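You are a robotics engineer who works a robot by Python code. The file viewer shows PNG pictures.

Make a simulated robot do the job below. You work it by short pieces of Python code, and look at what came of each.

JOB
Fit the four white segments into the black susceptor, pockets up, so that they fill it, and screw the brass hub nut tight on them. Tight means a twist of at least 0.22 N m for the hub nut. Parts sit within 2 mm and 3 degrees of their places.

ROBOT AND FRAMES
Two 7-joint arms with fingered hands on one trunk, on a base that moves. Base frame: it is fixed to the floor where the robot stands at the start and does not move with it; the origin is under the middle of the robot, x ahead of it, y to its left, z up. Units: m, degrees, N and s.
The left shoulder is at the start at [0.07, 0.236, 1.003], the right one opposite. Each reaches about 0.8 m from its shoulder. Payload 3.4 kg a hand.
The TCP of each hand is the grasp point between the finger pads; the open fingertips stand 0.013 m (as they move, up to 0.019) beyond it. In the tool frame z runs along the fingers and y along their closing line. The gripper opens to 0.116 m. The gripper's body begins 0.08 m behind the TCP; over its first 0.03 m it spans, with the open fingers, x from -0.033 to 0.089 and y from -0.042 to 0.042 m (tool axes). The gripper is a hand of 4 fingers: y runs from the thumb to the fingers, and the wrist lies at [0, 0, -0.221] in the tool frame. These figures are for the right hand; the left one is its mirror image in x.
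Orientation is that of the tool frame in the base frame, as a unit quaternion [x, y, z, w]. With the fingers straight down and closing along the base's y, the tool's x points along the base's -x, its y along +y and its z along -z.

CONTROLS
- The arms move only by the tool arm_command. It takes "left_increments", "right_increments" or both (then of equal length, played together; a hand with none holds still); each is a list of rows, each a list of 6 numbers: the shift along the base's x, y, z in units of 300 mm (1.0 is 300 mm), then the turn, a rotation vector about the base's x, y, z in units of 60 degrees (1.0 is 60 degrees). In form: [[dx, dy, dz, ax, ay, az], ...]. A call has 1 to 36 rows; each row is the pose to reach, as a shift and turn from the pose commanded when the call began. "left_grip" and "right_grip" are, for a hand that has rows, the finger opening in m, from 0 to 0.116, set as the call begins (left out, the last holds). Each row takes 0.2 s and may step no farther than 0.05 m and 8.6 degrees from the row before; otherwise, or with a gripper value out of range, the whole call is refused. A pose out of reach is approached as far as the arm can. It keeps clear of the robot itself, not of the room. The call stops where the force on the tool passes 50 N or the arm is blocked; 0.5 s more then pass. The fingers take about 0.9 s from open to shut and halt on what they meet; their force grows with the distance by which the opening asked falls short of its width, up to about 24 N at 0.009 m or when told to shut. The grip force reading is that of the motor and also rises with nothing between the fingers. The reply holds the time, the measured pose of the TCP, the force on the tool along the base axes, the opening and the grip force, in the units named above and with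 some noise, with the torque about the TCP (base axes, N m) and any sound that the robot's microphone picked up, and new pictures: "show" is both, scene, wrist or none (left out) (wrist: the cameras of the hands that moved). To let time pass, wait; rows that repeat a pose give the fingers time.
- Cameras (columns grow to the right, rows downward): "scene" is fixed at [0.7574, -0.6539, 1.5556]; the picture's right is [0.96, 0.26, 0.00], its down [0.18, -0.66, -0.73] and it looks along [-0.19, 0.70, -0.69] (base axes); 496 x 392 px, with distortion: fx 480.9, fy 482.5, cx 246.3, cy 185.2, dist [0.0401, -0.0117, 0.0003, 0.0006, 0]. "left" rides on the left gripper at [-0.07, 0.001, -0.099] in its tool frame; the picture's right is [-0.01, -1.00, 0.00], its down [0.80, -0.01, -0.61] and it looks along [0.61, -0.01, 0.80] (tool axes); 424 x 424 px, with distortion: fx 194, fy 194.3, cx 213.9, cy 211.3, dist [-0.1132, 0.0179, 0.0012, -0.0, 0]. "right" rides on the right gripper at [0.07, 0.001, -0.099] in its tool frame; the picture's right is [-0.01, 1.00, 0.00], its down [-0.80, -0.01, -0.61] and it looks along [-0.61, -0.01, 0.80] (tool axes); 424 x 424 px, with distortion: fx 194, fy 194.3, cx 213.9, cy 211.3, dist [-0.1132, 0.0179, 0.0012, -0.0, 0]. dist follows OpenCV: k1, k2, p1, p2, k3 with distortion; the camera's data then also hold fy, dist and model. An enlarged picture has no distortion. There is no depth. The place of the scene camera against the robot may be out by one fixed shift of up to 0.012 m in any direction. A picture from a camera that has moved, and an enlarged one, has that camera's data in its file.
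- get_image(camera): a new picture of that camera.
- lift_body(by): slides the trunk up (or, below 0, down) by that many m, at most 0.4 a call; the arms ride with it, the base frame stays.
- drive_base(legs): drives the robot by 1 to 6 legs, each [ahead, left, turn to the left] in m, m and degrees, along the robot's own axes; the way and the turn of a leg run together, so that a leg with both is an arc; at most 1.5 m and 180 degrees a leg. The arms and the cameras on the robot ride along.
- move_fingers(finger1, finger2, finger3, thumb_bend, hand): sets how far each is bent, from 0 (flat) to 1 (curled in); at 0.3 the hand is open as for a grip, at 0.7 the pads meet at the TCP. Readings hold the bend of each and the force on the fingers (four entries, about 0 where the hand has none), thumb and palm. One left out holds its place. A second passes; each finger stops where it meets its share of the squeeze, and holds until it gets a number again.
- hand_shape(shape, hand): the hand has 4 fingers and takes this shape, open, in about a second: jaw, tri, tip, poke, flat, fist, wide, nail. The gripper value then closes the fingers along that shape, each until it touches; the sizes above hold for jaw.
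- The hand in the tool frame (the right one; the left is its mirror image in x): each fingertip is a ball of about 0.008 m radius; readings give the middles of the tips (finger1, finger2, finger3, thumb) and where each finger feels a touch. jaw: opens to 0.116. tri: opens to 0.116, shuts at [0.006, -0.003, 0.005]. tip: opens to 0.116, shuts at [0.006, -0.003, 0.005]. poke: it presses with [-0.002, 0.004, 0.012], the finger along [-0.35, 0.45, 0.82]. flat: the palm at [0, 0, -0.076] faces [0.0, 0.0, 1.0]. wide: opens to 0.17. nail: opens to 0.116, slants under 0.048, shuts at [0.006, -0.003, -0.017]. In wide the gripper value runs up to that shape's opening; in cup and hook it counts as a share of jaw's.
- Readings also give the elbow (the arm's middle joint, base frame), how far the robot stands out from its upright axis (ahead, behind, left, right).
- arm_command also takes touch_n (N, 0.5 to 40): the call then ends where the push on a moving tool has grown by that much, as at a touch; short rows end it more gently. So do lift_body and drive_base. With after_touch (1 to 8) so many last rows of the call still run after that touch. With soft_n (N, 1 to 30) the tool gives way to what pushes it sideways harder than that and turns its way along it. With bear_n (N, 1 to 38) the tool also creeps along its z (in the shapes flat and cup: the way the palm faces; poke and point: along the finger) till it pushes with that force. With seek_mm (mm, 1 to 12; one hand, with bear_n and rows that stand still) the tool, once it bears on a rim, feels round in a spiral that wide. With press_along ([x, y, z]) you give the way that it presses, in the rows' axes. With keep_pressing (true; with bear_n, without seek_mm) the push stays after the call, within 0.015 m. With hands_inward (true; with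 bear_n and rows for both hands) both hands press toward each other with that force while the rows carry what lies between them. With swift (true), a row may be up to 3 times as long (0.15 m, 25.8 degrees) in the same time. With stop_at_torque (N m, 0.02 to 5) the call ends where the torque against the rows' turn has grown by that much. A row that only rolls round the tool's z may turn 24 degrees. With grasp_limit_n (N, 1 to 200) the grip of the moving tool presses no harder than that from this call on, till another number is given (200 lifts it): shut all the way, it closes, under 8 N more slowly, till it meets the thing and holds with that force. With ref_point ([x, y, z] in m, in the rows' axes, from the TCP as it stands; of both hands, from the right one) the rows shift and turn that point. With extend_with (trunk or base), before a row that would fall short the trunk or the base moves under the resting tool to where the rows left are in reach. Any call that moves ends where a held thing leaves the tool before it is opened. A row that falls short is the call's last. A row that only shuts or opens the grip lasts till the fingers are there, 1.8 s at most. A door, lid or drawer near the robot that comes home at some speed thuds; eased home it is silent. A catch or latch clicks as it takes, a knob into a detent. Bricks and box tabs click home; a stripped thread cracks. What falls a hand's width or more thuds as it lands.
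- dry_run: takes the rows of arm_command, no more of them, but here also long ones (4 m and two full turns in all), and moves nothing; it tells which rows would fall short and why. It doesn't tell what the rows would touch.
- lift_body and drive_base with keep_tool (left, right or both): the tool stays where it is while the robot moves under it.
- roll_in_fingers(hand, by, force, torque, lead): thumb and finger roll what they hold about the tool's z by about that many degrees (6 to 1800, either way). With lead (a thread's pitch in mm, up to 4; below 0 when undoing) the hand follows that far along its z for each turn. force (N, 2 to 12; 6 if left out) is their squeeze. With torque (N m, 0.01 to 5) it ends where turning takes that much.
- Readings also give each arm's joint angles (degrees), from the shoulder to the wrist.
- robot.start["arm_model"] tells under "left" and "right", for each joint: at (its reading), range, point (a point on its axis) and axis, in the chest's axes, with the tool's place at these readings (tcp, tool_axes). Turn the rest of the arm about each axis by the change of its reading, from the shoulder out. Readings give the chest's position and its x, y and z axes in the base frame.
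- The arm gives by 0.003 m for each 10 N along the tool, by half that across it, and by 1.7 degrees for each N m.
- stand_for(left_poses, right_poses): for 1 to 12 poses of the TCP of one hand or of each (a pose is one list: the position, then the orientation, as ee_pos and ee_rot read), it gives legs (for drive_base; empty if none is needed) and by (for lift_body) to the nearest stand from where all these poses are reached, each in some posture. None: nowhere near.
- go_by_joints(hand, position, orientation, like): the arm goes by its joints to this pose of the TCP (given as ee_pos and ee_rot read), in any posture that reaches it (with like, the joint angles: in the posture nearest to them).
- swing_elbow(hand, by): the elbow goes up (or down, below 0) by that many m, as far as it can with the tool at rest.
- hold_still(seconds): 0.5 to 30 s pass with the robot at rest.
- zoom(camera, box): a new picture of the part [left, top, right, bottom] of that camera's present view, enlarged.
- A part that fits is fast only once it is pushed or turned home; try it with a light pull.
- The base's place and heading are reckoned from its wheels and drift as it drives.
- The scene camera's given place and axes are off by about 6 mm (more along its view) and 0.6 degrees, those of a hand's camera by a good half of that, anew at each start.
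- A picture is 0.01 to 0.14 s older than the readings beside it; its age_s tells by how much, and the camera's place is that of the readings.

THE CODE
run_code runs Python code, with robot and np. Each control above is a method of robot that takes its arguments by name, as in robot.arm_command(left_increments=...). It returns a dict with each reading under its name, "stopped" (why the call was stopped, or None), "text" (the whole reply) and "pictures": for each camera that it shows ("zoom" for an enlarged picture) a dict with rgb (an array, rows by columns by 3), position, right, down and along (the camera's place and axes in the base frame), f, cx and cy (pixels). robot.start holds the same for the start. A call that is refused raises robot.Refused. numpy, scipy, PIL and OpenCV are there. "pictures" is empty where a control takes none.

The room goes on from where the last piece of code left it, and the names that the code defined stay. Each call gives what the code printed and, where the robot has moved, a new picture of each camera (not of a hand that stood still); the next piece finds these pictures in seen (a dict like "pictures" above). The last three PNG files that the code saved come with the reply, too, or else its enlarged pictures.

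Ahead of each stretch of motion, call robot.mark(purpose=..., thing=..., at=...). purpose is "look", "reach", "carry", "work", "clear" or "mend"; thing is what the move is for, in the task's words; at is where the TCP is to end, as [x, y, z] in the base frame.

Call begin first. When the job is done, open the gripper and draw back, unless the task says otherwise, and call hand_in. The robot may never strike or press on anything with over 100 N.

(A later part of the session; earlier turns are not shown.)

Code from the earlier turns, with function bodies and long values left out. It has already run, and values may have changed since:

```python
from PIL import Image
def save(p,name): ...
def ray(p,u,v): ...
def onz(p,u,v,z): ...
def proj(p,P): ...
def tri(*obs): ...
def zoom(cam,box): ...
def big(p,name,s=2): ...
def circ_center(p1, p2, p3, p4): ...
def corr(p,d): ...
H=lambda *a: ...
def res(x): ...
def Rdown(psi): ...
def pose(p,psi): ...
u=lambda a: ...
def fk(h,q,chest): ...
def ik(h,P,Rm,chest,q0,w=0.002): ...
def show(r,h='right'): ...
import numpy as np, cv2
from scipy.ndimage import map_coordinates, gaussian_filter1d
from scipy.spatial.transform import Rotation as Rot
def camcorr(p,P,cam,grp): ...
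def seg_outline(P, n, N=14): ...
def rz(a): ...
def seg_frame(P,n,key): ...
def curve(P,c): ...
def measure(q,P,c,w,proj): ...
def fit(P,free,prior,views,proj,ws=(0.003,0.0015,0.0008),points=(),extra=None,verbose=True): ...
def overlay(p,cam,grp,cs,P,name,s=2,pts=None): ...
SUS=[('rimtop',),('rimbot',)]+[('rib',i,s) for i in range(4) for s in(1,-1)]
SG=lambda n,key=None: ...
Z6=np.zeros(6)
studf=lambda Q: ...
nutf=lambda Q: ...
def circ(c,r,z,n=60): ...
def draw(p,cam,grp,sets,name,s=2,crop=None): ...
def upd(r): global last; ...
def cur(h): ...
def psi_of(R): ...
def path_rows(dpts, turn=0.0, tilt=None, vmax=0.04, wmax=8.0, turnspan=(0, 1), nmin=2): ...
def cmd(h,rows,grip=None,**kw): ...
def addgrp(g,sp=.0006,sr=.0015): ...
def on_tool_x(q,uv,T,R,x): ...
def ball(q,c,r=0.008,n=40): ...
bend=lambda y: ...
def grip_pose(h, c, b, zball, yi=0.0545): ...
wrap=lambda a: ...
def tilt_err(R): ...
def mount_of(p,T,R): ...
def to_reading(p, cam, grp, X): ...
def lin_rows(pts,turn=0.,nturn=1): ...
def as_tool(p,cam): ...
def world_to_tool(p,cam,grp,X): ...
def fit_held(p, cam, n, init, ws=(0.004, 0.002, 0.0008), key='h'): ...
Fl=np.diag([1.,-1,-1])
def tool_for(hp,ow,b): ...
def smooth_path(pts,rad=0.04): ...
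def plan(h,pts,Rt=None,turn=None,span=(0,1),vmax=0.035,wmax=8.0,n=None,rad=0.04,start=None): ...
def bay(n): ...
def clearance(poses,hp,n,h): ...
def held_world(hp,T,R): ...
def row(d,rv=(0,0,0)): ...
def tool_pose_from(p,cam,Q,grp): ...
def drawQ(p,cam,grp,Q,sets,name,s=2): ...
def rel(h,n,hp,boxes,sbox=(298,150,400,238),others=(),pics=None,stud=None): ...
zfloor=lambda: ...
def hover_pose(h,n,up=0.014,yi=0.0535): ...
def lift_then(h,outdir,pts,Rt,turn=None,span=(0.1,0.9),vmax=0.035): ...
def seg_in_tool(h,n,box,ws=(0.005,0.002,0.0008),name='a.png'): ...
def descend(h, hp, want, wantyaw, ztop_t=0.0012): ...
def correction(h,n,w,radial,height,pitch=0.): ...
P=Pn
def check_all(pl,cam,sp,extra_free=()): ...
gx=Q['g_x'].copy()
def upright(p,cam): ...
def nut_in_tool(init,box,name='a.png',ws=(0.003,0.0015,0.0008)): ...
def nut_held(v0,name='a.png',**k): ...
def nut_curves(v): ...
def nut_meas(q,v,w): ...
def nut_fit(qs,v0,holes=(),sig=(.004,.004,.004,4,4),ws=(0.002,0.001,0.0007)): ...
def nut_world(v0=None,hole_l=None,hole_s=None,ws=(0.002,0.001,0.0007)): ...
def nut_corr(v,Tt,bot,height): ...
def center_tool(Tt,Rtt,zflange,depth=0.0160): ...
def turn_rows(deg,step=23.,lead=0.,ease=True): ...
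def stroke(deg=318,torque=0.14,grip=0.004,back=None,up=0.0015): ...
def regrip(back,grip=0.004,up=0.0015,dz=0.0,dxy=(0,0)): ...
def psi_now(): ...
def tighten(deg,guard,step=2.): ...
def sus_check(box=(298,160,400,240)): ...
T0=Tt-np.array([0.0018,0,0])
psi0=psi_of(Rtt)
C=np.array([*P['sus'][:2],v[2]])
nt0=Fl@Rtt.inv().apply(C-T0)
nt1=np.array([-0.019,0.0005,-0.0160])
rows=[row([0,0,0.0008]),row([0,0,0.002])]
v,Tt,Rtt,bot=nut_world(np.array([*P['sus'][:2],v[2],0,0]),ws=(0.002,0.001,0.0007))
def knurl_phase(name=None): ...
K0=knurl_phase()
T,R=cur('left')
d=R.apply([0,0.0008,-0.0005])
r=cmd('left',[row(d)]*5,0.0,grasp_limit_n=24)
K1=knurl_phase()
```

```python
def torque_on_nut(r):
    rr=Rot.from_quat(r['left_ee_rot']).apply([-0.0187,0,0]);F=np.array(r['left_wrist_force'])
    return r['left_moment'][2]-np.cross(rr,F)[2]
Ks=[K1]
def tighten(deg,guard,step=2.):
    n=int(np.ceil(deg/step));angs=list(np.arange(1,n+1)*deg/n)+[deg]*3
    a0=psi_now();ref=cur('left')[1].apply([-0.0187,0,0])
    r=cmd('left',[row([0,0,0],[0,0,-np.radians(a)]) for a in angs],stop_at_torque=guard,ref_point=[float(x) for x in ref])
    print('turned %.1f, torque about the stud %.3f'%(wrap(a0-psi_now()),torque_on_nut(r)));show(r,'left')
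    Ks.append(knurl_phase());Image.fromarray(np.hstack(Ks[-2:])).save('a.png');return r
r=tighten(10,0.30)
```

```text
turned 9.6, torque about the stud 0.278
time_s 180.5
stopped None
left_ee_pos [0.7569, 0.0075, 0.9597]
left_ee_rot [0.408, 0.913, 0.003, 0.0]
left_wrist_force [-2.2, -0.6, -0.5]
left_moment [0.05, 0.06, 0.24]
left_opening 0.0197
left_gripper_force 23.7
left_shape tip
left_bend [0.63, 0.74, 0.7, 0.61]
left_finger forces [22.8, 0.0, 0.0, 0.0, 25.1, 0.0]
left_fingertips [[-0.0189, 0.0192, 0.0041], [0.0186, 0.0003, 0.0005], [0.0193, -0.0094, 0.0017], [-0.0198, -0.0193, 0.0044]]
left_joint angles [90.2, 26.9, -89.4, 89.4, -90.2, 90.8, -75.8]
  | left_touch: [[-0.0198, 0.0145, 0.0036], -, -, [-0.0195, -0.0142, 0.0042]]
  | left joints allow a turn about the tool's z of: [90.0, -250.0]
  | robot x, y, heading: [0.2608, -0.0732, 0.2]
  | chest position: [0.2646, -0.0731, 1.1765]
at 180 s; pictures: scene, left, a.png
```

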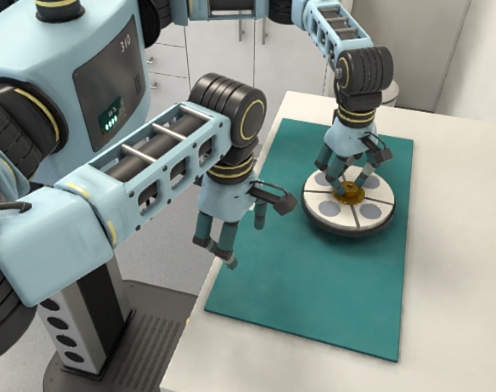

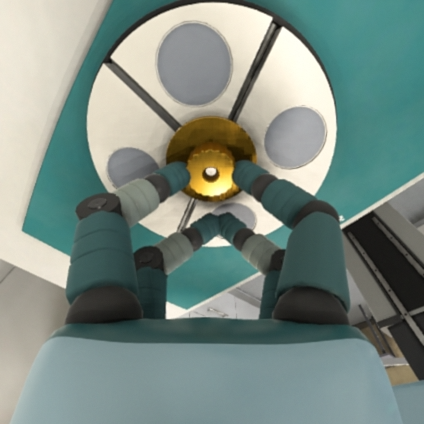

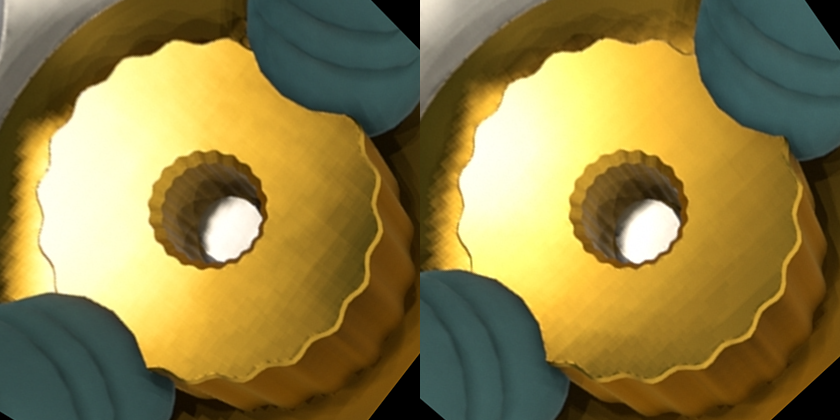

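```python
r=tighten(3,0.14,step=1.0)
def phase(K):
    g=K.astype(float).sum(2);a=np.radians(np.r_[np.arange(-85,5,0.5)]);rs=np.linspace(0.0135,0.0155,60);out=[]
    for t in a:
        prof=map_coordinates(g,[209.5-rs*np.sin(t)/0.036*419,209.5+rs*np.cos(t)/0.036*419],order=1)
        out.append(rs[np.argmin(gaussian_filter1d(prof,2,order=1))])
    out=np.array(out);out-=np.polyval(np.polyfit(a,out,2),a)
    best=max(range(16,26),key=lambda n:abs((out*np.exp(-1j*n*a)).sum()))
    return best,-np.degrees(np.angle((out*np.exp(-1j*20*a)).sum()))/20
print([phase(K) for K in [K0]+Ks])
```

```text
turned 2.5, torque about the stud 0.336
time_s 182.4
stopped None
left_ee_pos [0.7587, 0.0077, 0.959]
left_ee_rot [0.428, 0.904, 0.001, 0.0]
left_wrist_force [-1.9, -0.7, 0.4]
left_moment [0.02, 0.02, 0.3]
left_opening 0.0196
left_gripper_force 23.9
left_shape tip
left_bend [0.63, 0.74, 0.7, 0.61]
left_finger forces [23.1, 0.1, 0.0, 0.0, 24.9, 0.0]
left_fingertips [[-0.0189, 0.0192, 0.0041], [0.0186, 0.0003, 0.0005], [0.0193, -0.0094, 0.0017], [-0.0187, -0.0184, 0.0031]]
left_joint angles [90.1, 26.9, -89.3, 89.1, -90.1, 90.8, -78.7]
  | left_touch: [[-0.019, 0.0154, 0.0036], -, -, [-0.0185, -0.0147, 0.0041]]
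  | left joints allow a turn about the tool's z of: [90.0, -250.0]
  | robot x, y, heading: [0.2609, -0.0732, 0.2]
  | chest position: [0.2646, -0.0731, 1.1765]
[(20, np.float64(-6.944766065076324)), (20, np.float64(-6.954833485008921)), (20, np.float64(7.483573093804722)), (20, np.float64(5.222978494613062))]
at 182 s; pictures: scene, a.png
```

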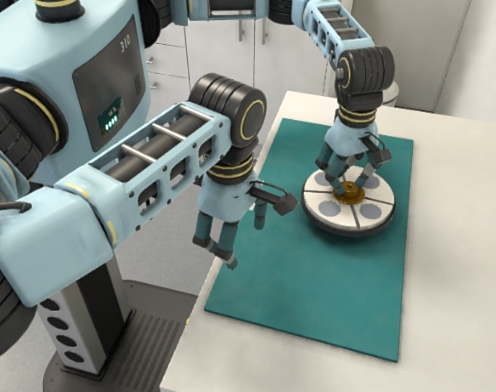

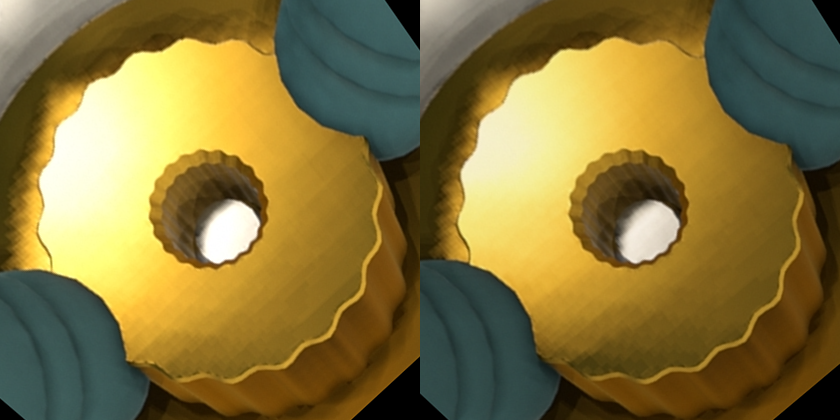

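```python
robot.mark(purpose='clear',thing='brass hub nut',at=[0.66,0.15,1.08])
r=cmd('left',[row([0,0,0]),row([0,0,0.001]),row([0,0,0.002])],0.05);show(r,'left')
K=knurl_phase();print(phase(K));Image.fromarray(np.hstack([Ks[-1],K])).save('a.png')
```

```text
time_s 184.1
stopped None
left_ee_pos [0.7583, 0.0073, 0.9618]
left_ee_rot [0.433, 0.901, 0.002, -0.001]
left_wrist_force [-0.2, 0.3, 0.1]
left_moment [0.02, 0.0, 0.01]
left_opening 0.0508
left_gripper_force 0.0
left_shape tip
left_bend [0.53, 0.53, 0.53, 0.52]
left_finger forces [0.0, 0.1, 0.1, 0.0, 0.0, 0.0]
left_fingertips [[-0.0193, 0.0336, 0.0035], [0.0198, 0.0333, 0.0049], [0.0194, -0.0332, 0.0047], [-0.0176, -0.0333, 0.0033]]
left_joint angles [90.2, 26.8, -89.2, 89.0, -90.0, 91.0, -79.2]
  | left joints allow a turn about the tool's z of: [90.0, -250.0]
  | robot x, y, heading: [0.2609, -0.0732, 0.2]
  | chest position: [0.2648, -0.073, 1.1765]
(20, np.float64(5.319628176981874))
at 184 s; pictures: scene, left, a.png
```

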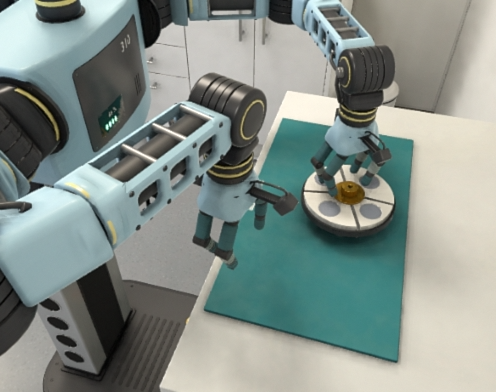

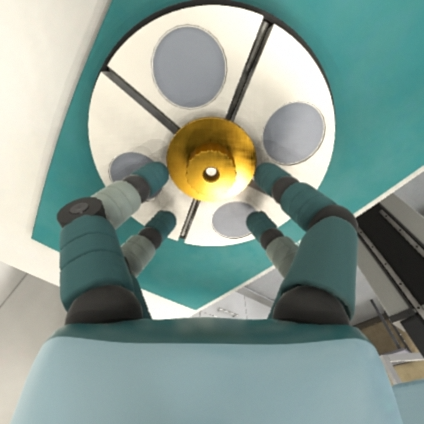

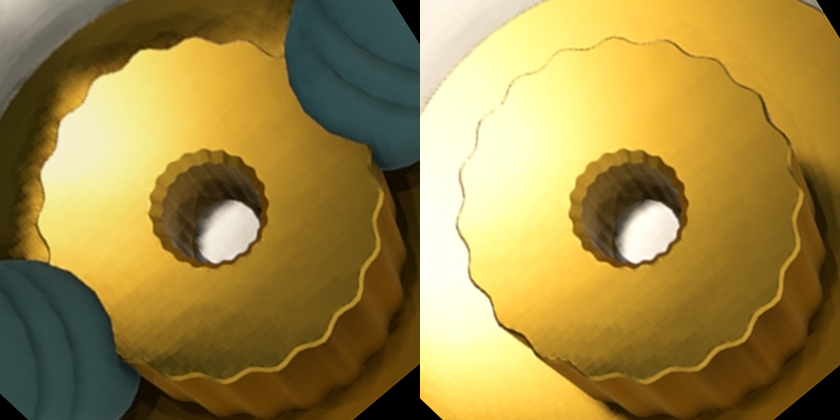

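```python
pl=zoom('left',[80,0,345,255])
p0,R0_=cur('left')
rows,_=plan('left',[[p0[0],p0[1],1.04],[0.68,0.14,1.08]],None,vmax=0.035,rad=0.04)
r=cmd('left',rows,0.1);show(r,'left')
SF=zoom('scene',[298,155,400,243]);big(SF,'b.png')
Q=check_all([pl],'l',SF)
vv=nut_fit([camcorr(pl,Q,'l','x'),camcorr(SF,Q,'s',None)],v,ws=(0.0015,0.0007))
print('nut',1e3*(vv[:2]-P['sus'][:2]),'flange top over segments',1e3*(vv[2]-np.mean([Q['f'+m][2] for m in 'ABCD'])),'(on the mat: %.2f)'%(1e3*(P['nut0'][2]-P['ztop'][0]+0.012)),'tilt',vv[3:])
big(zoom('scene',[325,172,373,215]),'c.png')
```

```text
time_s 186.5
stopped None
left_ee_pos [0.681, 0.1404, 1.0811]
left_ee_rot [0.433, 0.901, 0.001, 0.0]
left_wrist_force [0.7, 0.4, -0.1]
left_moment [0.0, 0.0, -0.02]
left_opening 0.1001
left_gripper_force 0.1
left_shape tip
left_bend [0.35, 0.36, 0.36, 0.36]
left_finger forces [0.0, 0.0, 0.1, 0.0, 0.0, 0.0]
left_fingertips [[-0.0196, 0.0578, 0.0048], [0.0181, 0.0582, 0.0054], [0.0194, -0.0582, 0.0047], [-0.0183, -0.0583, 0.0055]]
left_joint angles [101.3, 55.7, -79.9, 112.2, -76.5, 105.3, -82.5]
  | left joints allow a turn about the tool's z of: [90.0, -260.0]
  | robot x, y, heading: [0.2609, -0.0732, 0.2]
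  | chest position: [0.2645, -0.0722, 1.1772]
[(199, 0.09), (225, 0.08)]
A radial 0.36 tang -0.34 height 0.08 yaw -0.04 tilt [ 0.1  -0.16]
B radial 0.39 tang -0.71 height 0.17 yaw -0.03 tilt [-0.06 -0.03]
C radial 0.80 tang -0.56 height 0.07 yaw 0.41 tilt [-0.08 -0.07]
D radial 0.03 tang -1.16 height -0.02 yaw 0.80 tilt [-0.12 -0.23]
n [[53, 33, 13], [60, 52, 35]] sd [0.0001 0.0001 0.0001 0.1717 0.262 ] hole res []
nut [-0.1187  0.2153] flange top over segments 3.8903261120637467 (on the mat: 3.69) tilt [-0.162   0.3913]
at 186 s; pictures: scene, left, b.png, c.png
```

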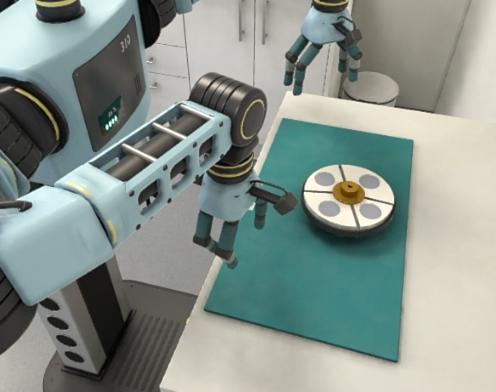

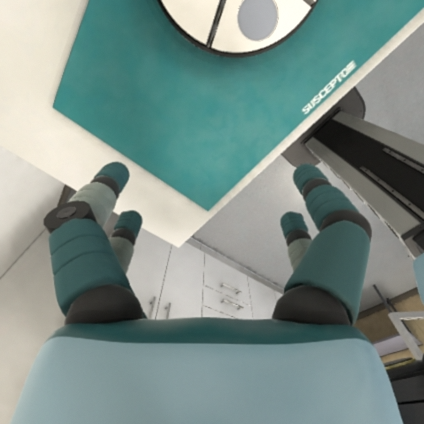

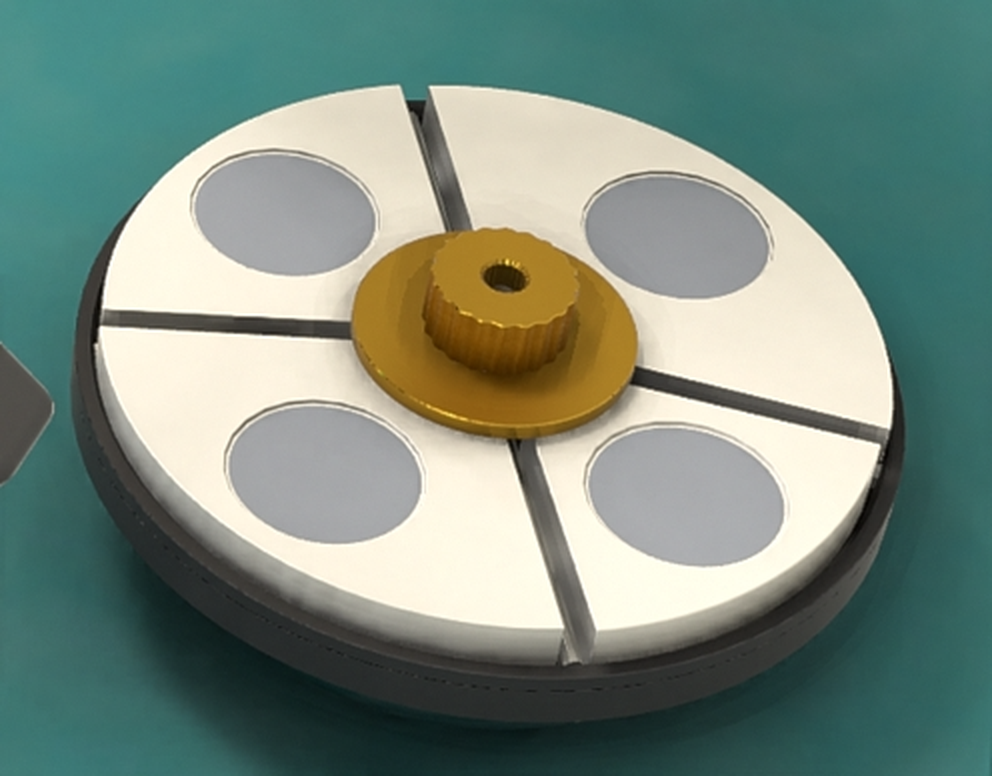

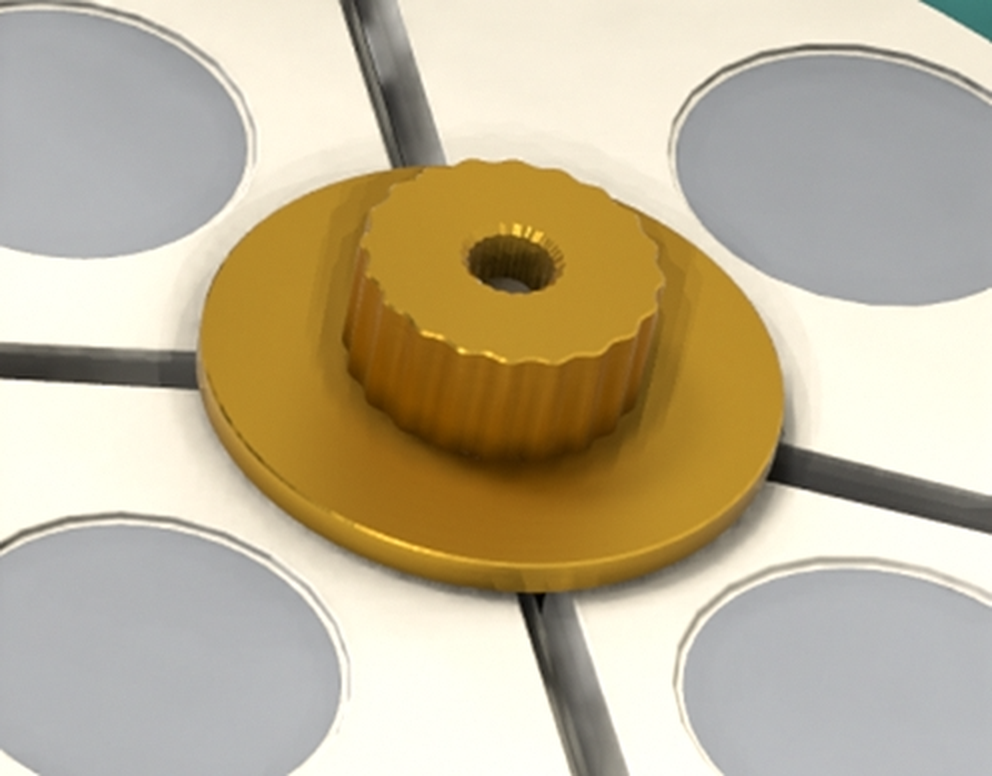

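Request:
hand_in()

```text
Handed in.
```

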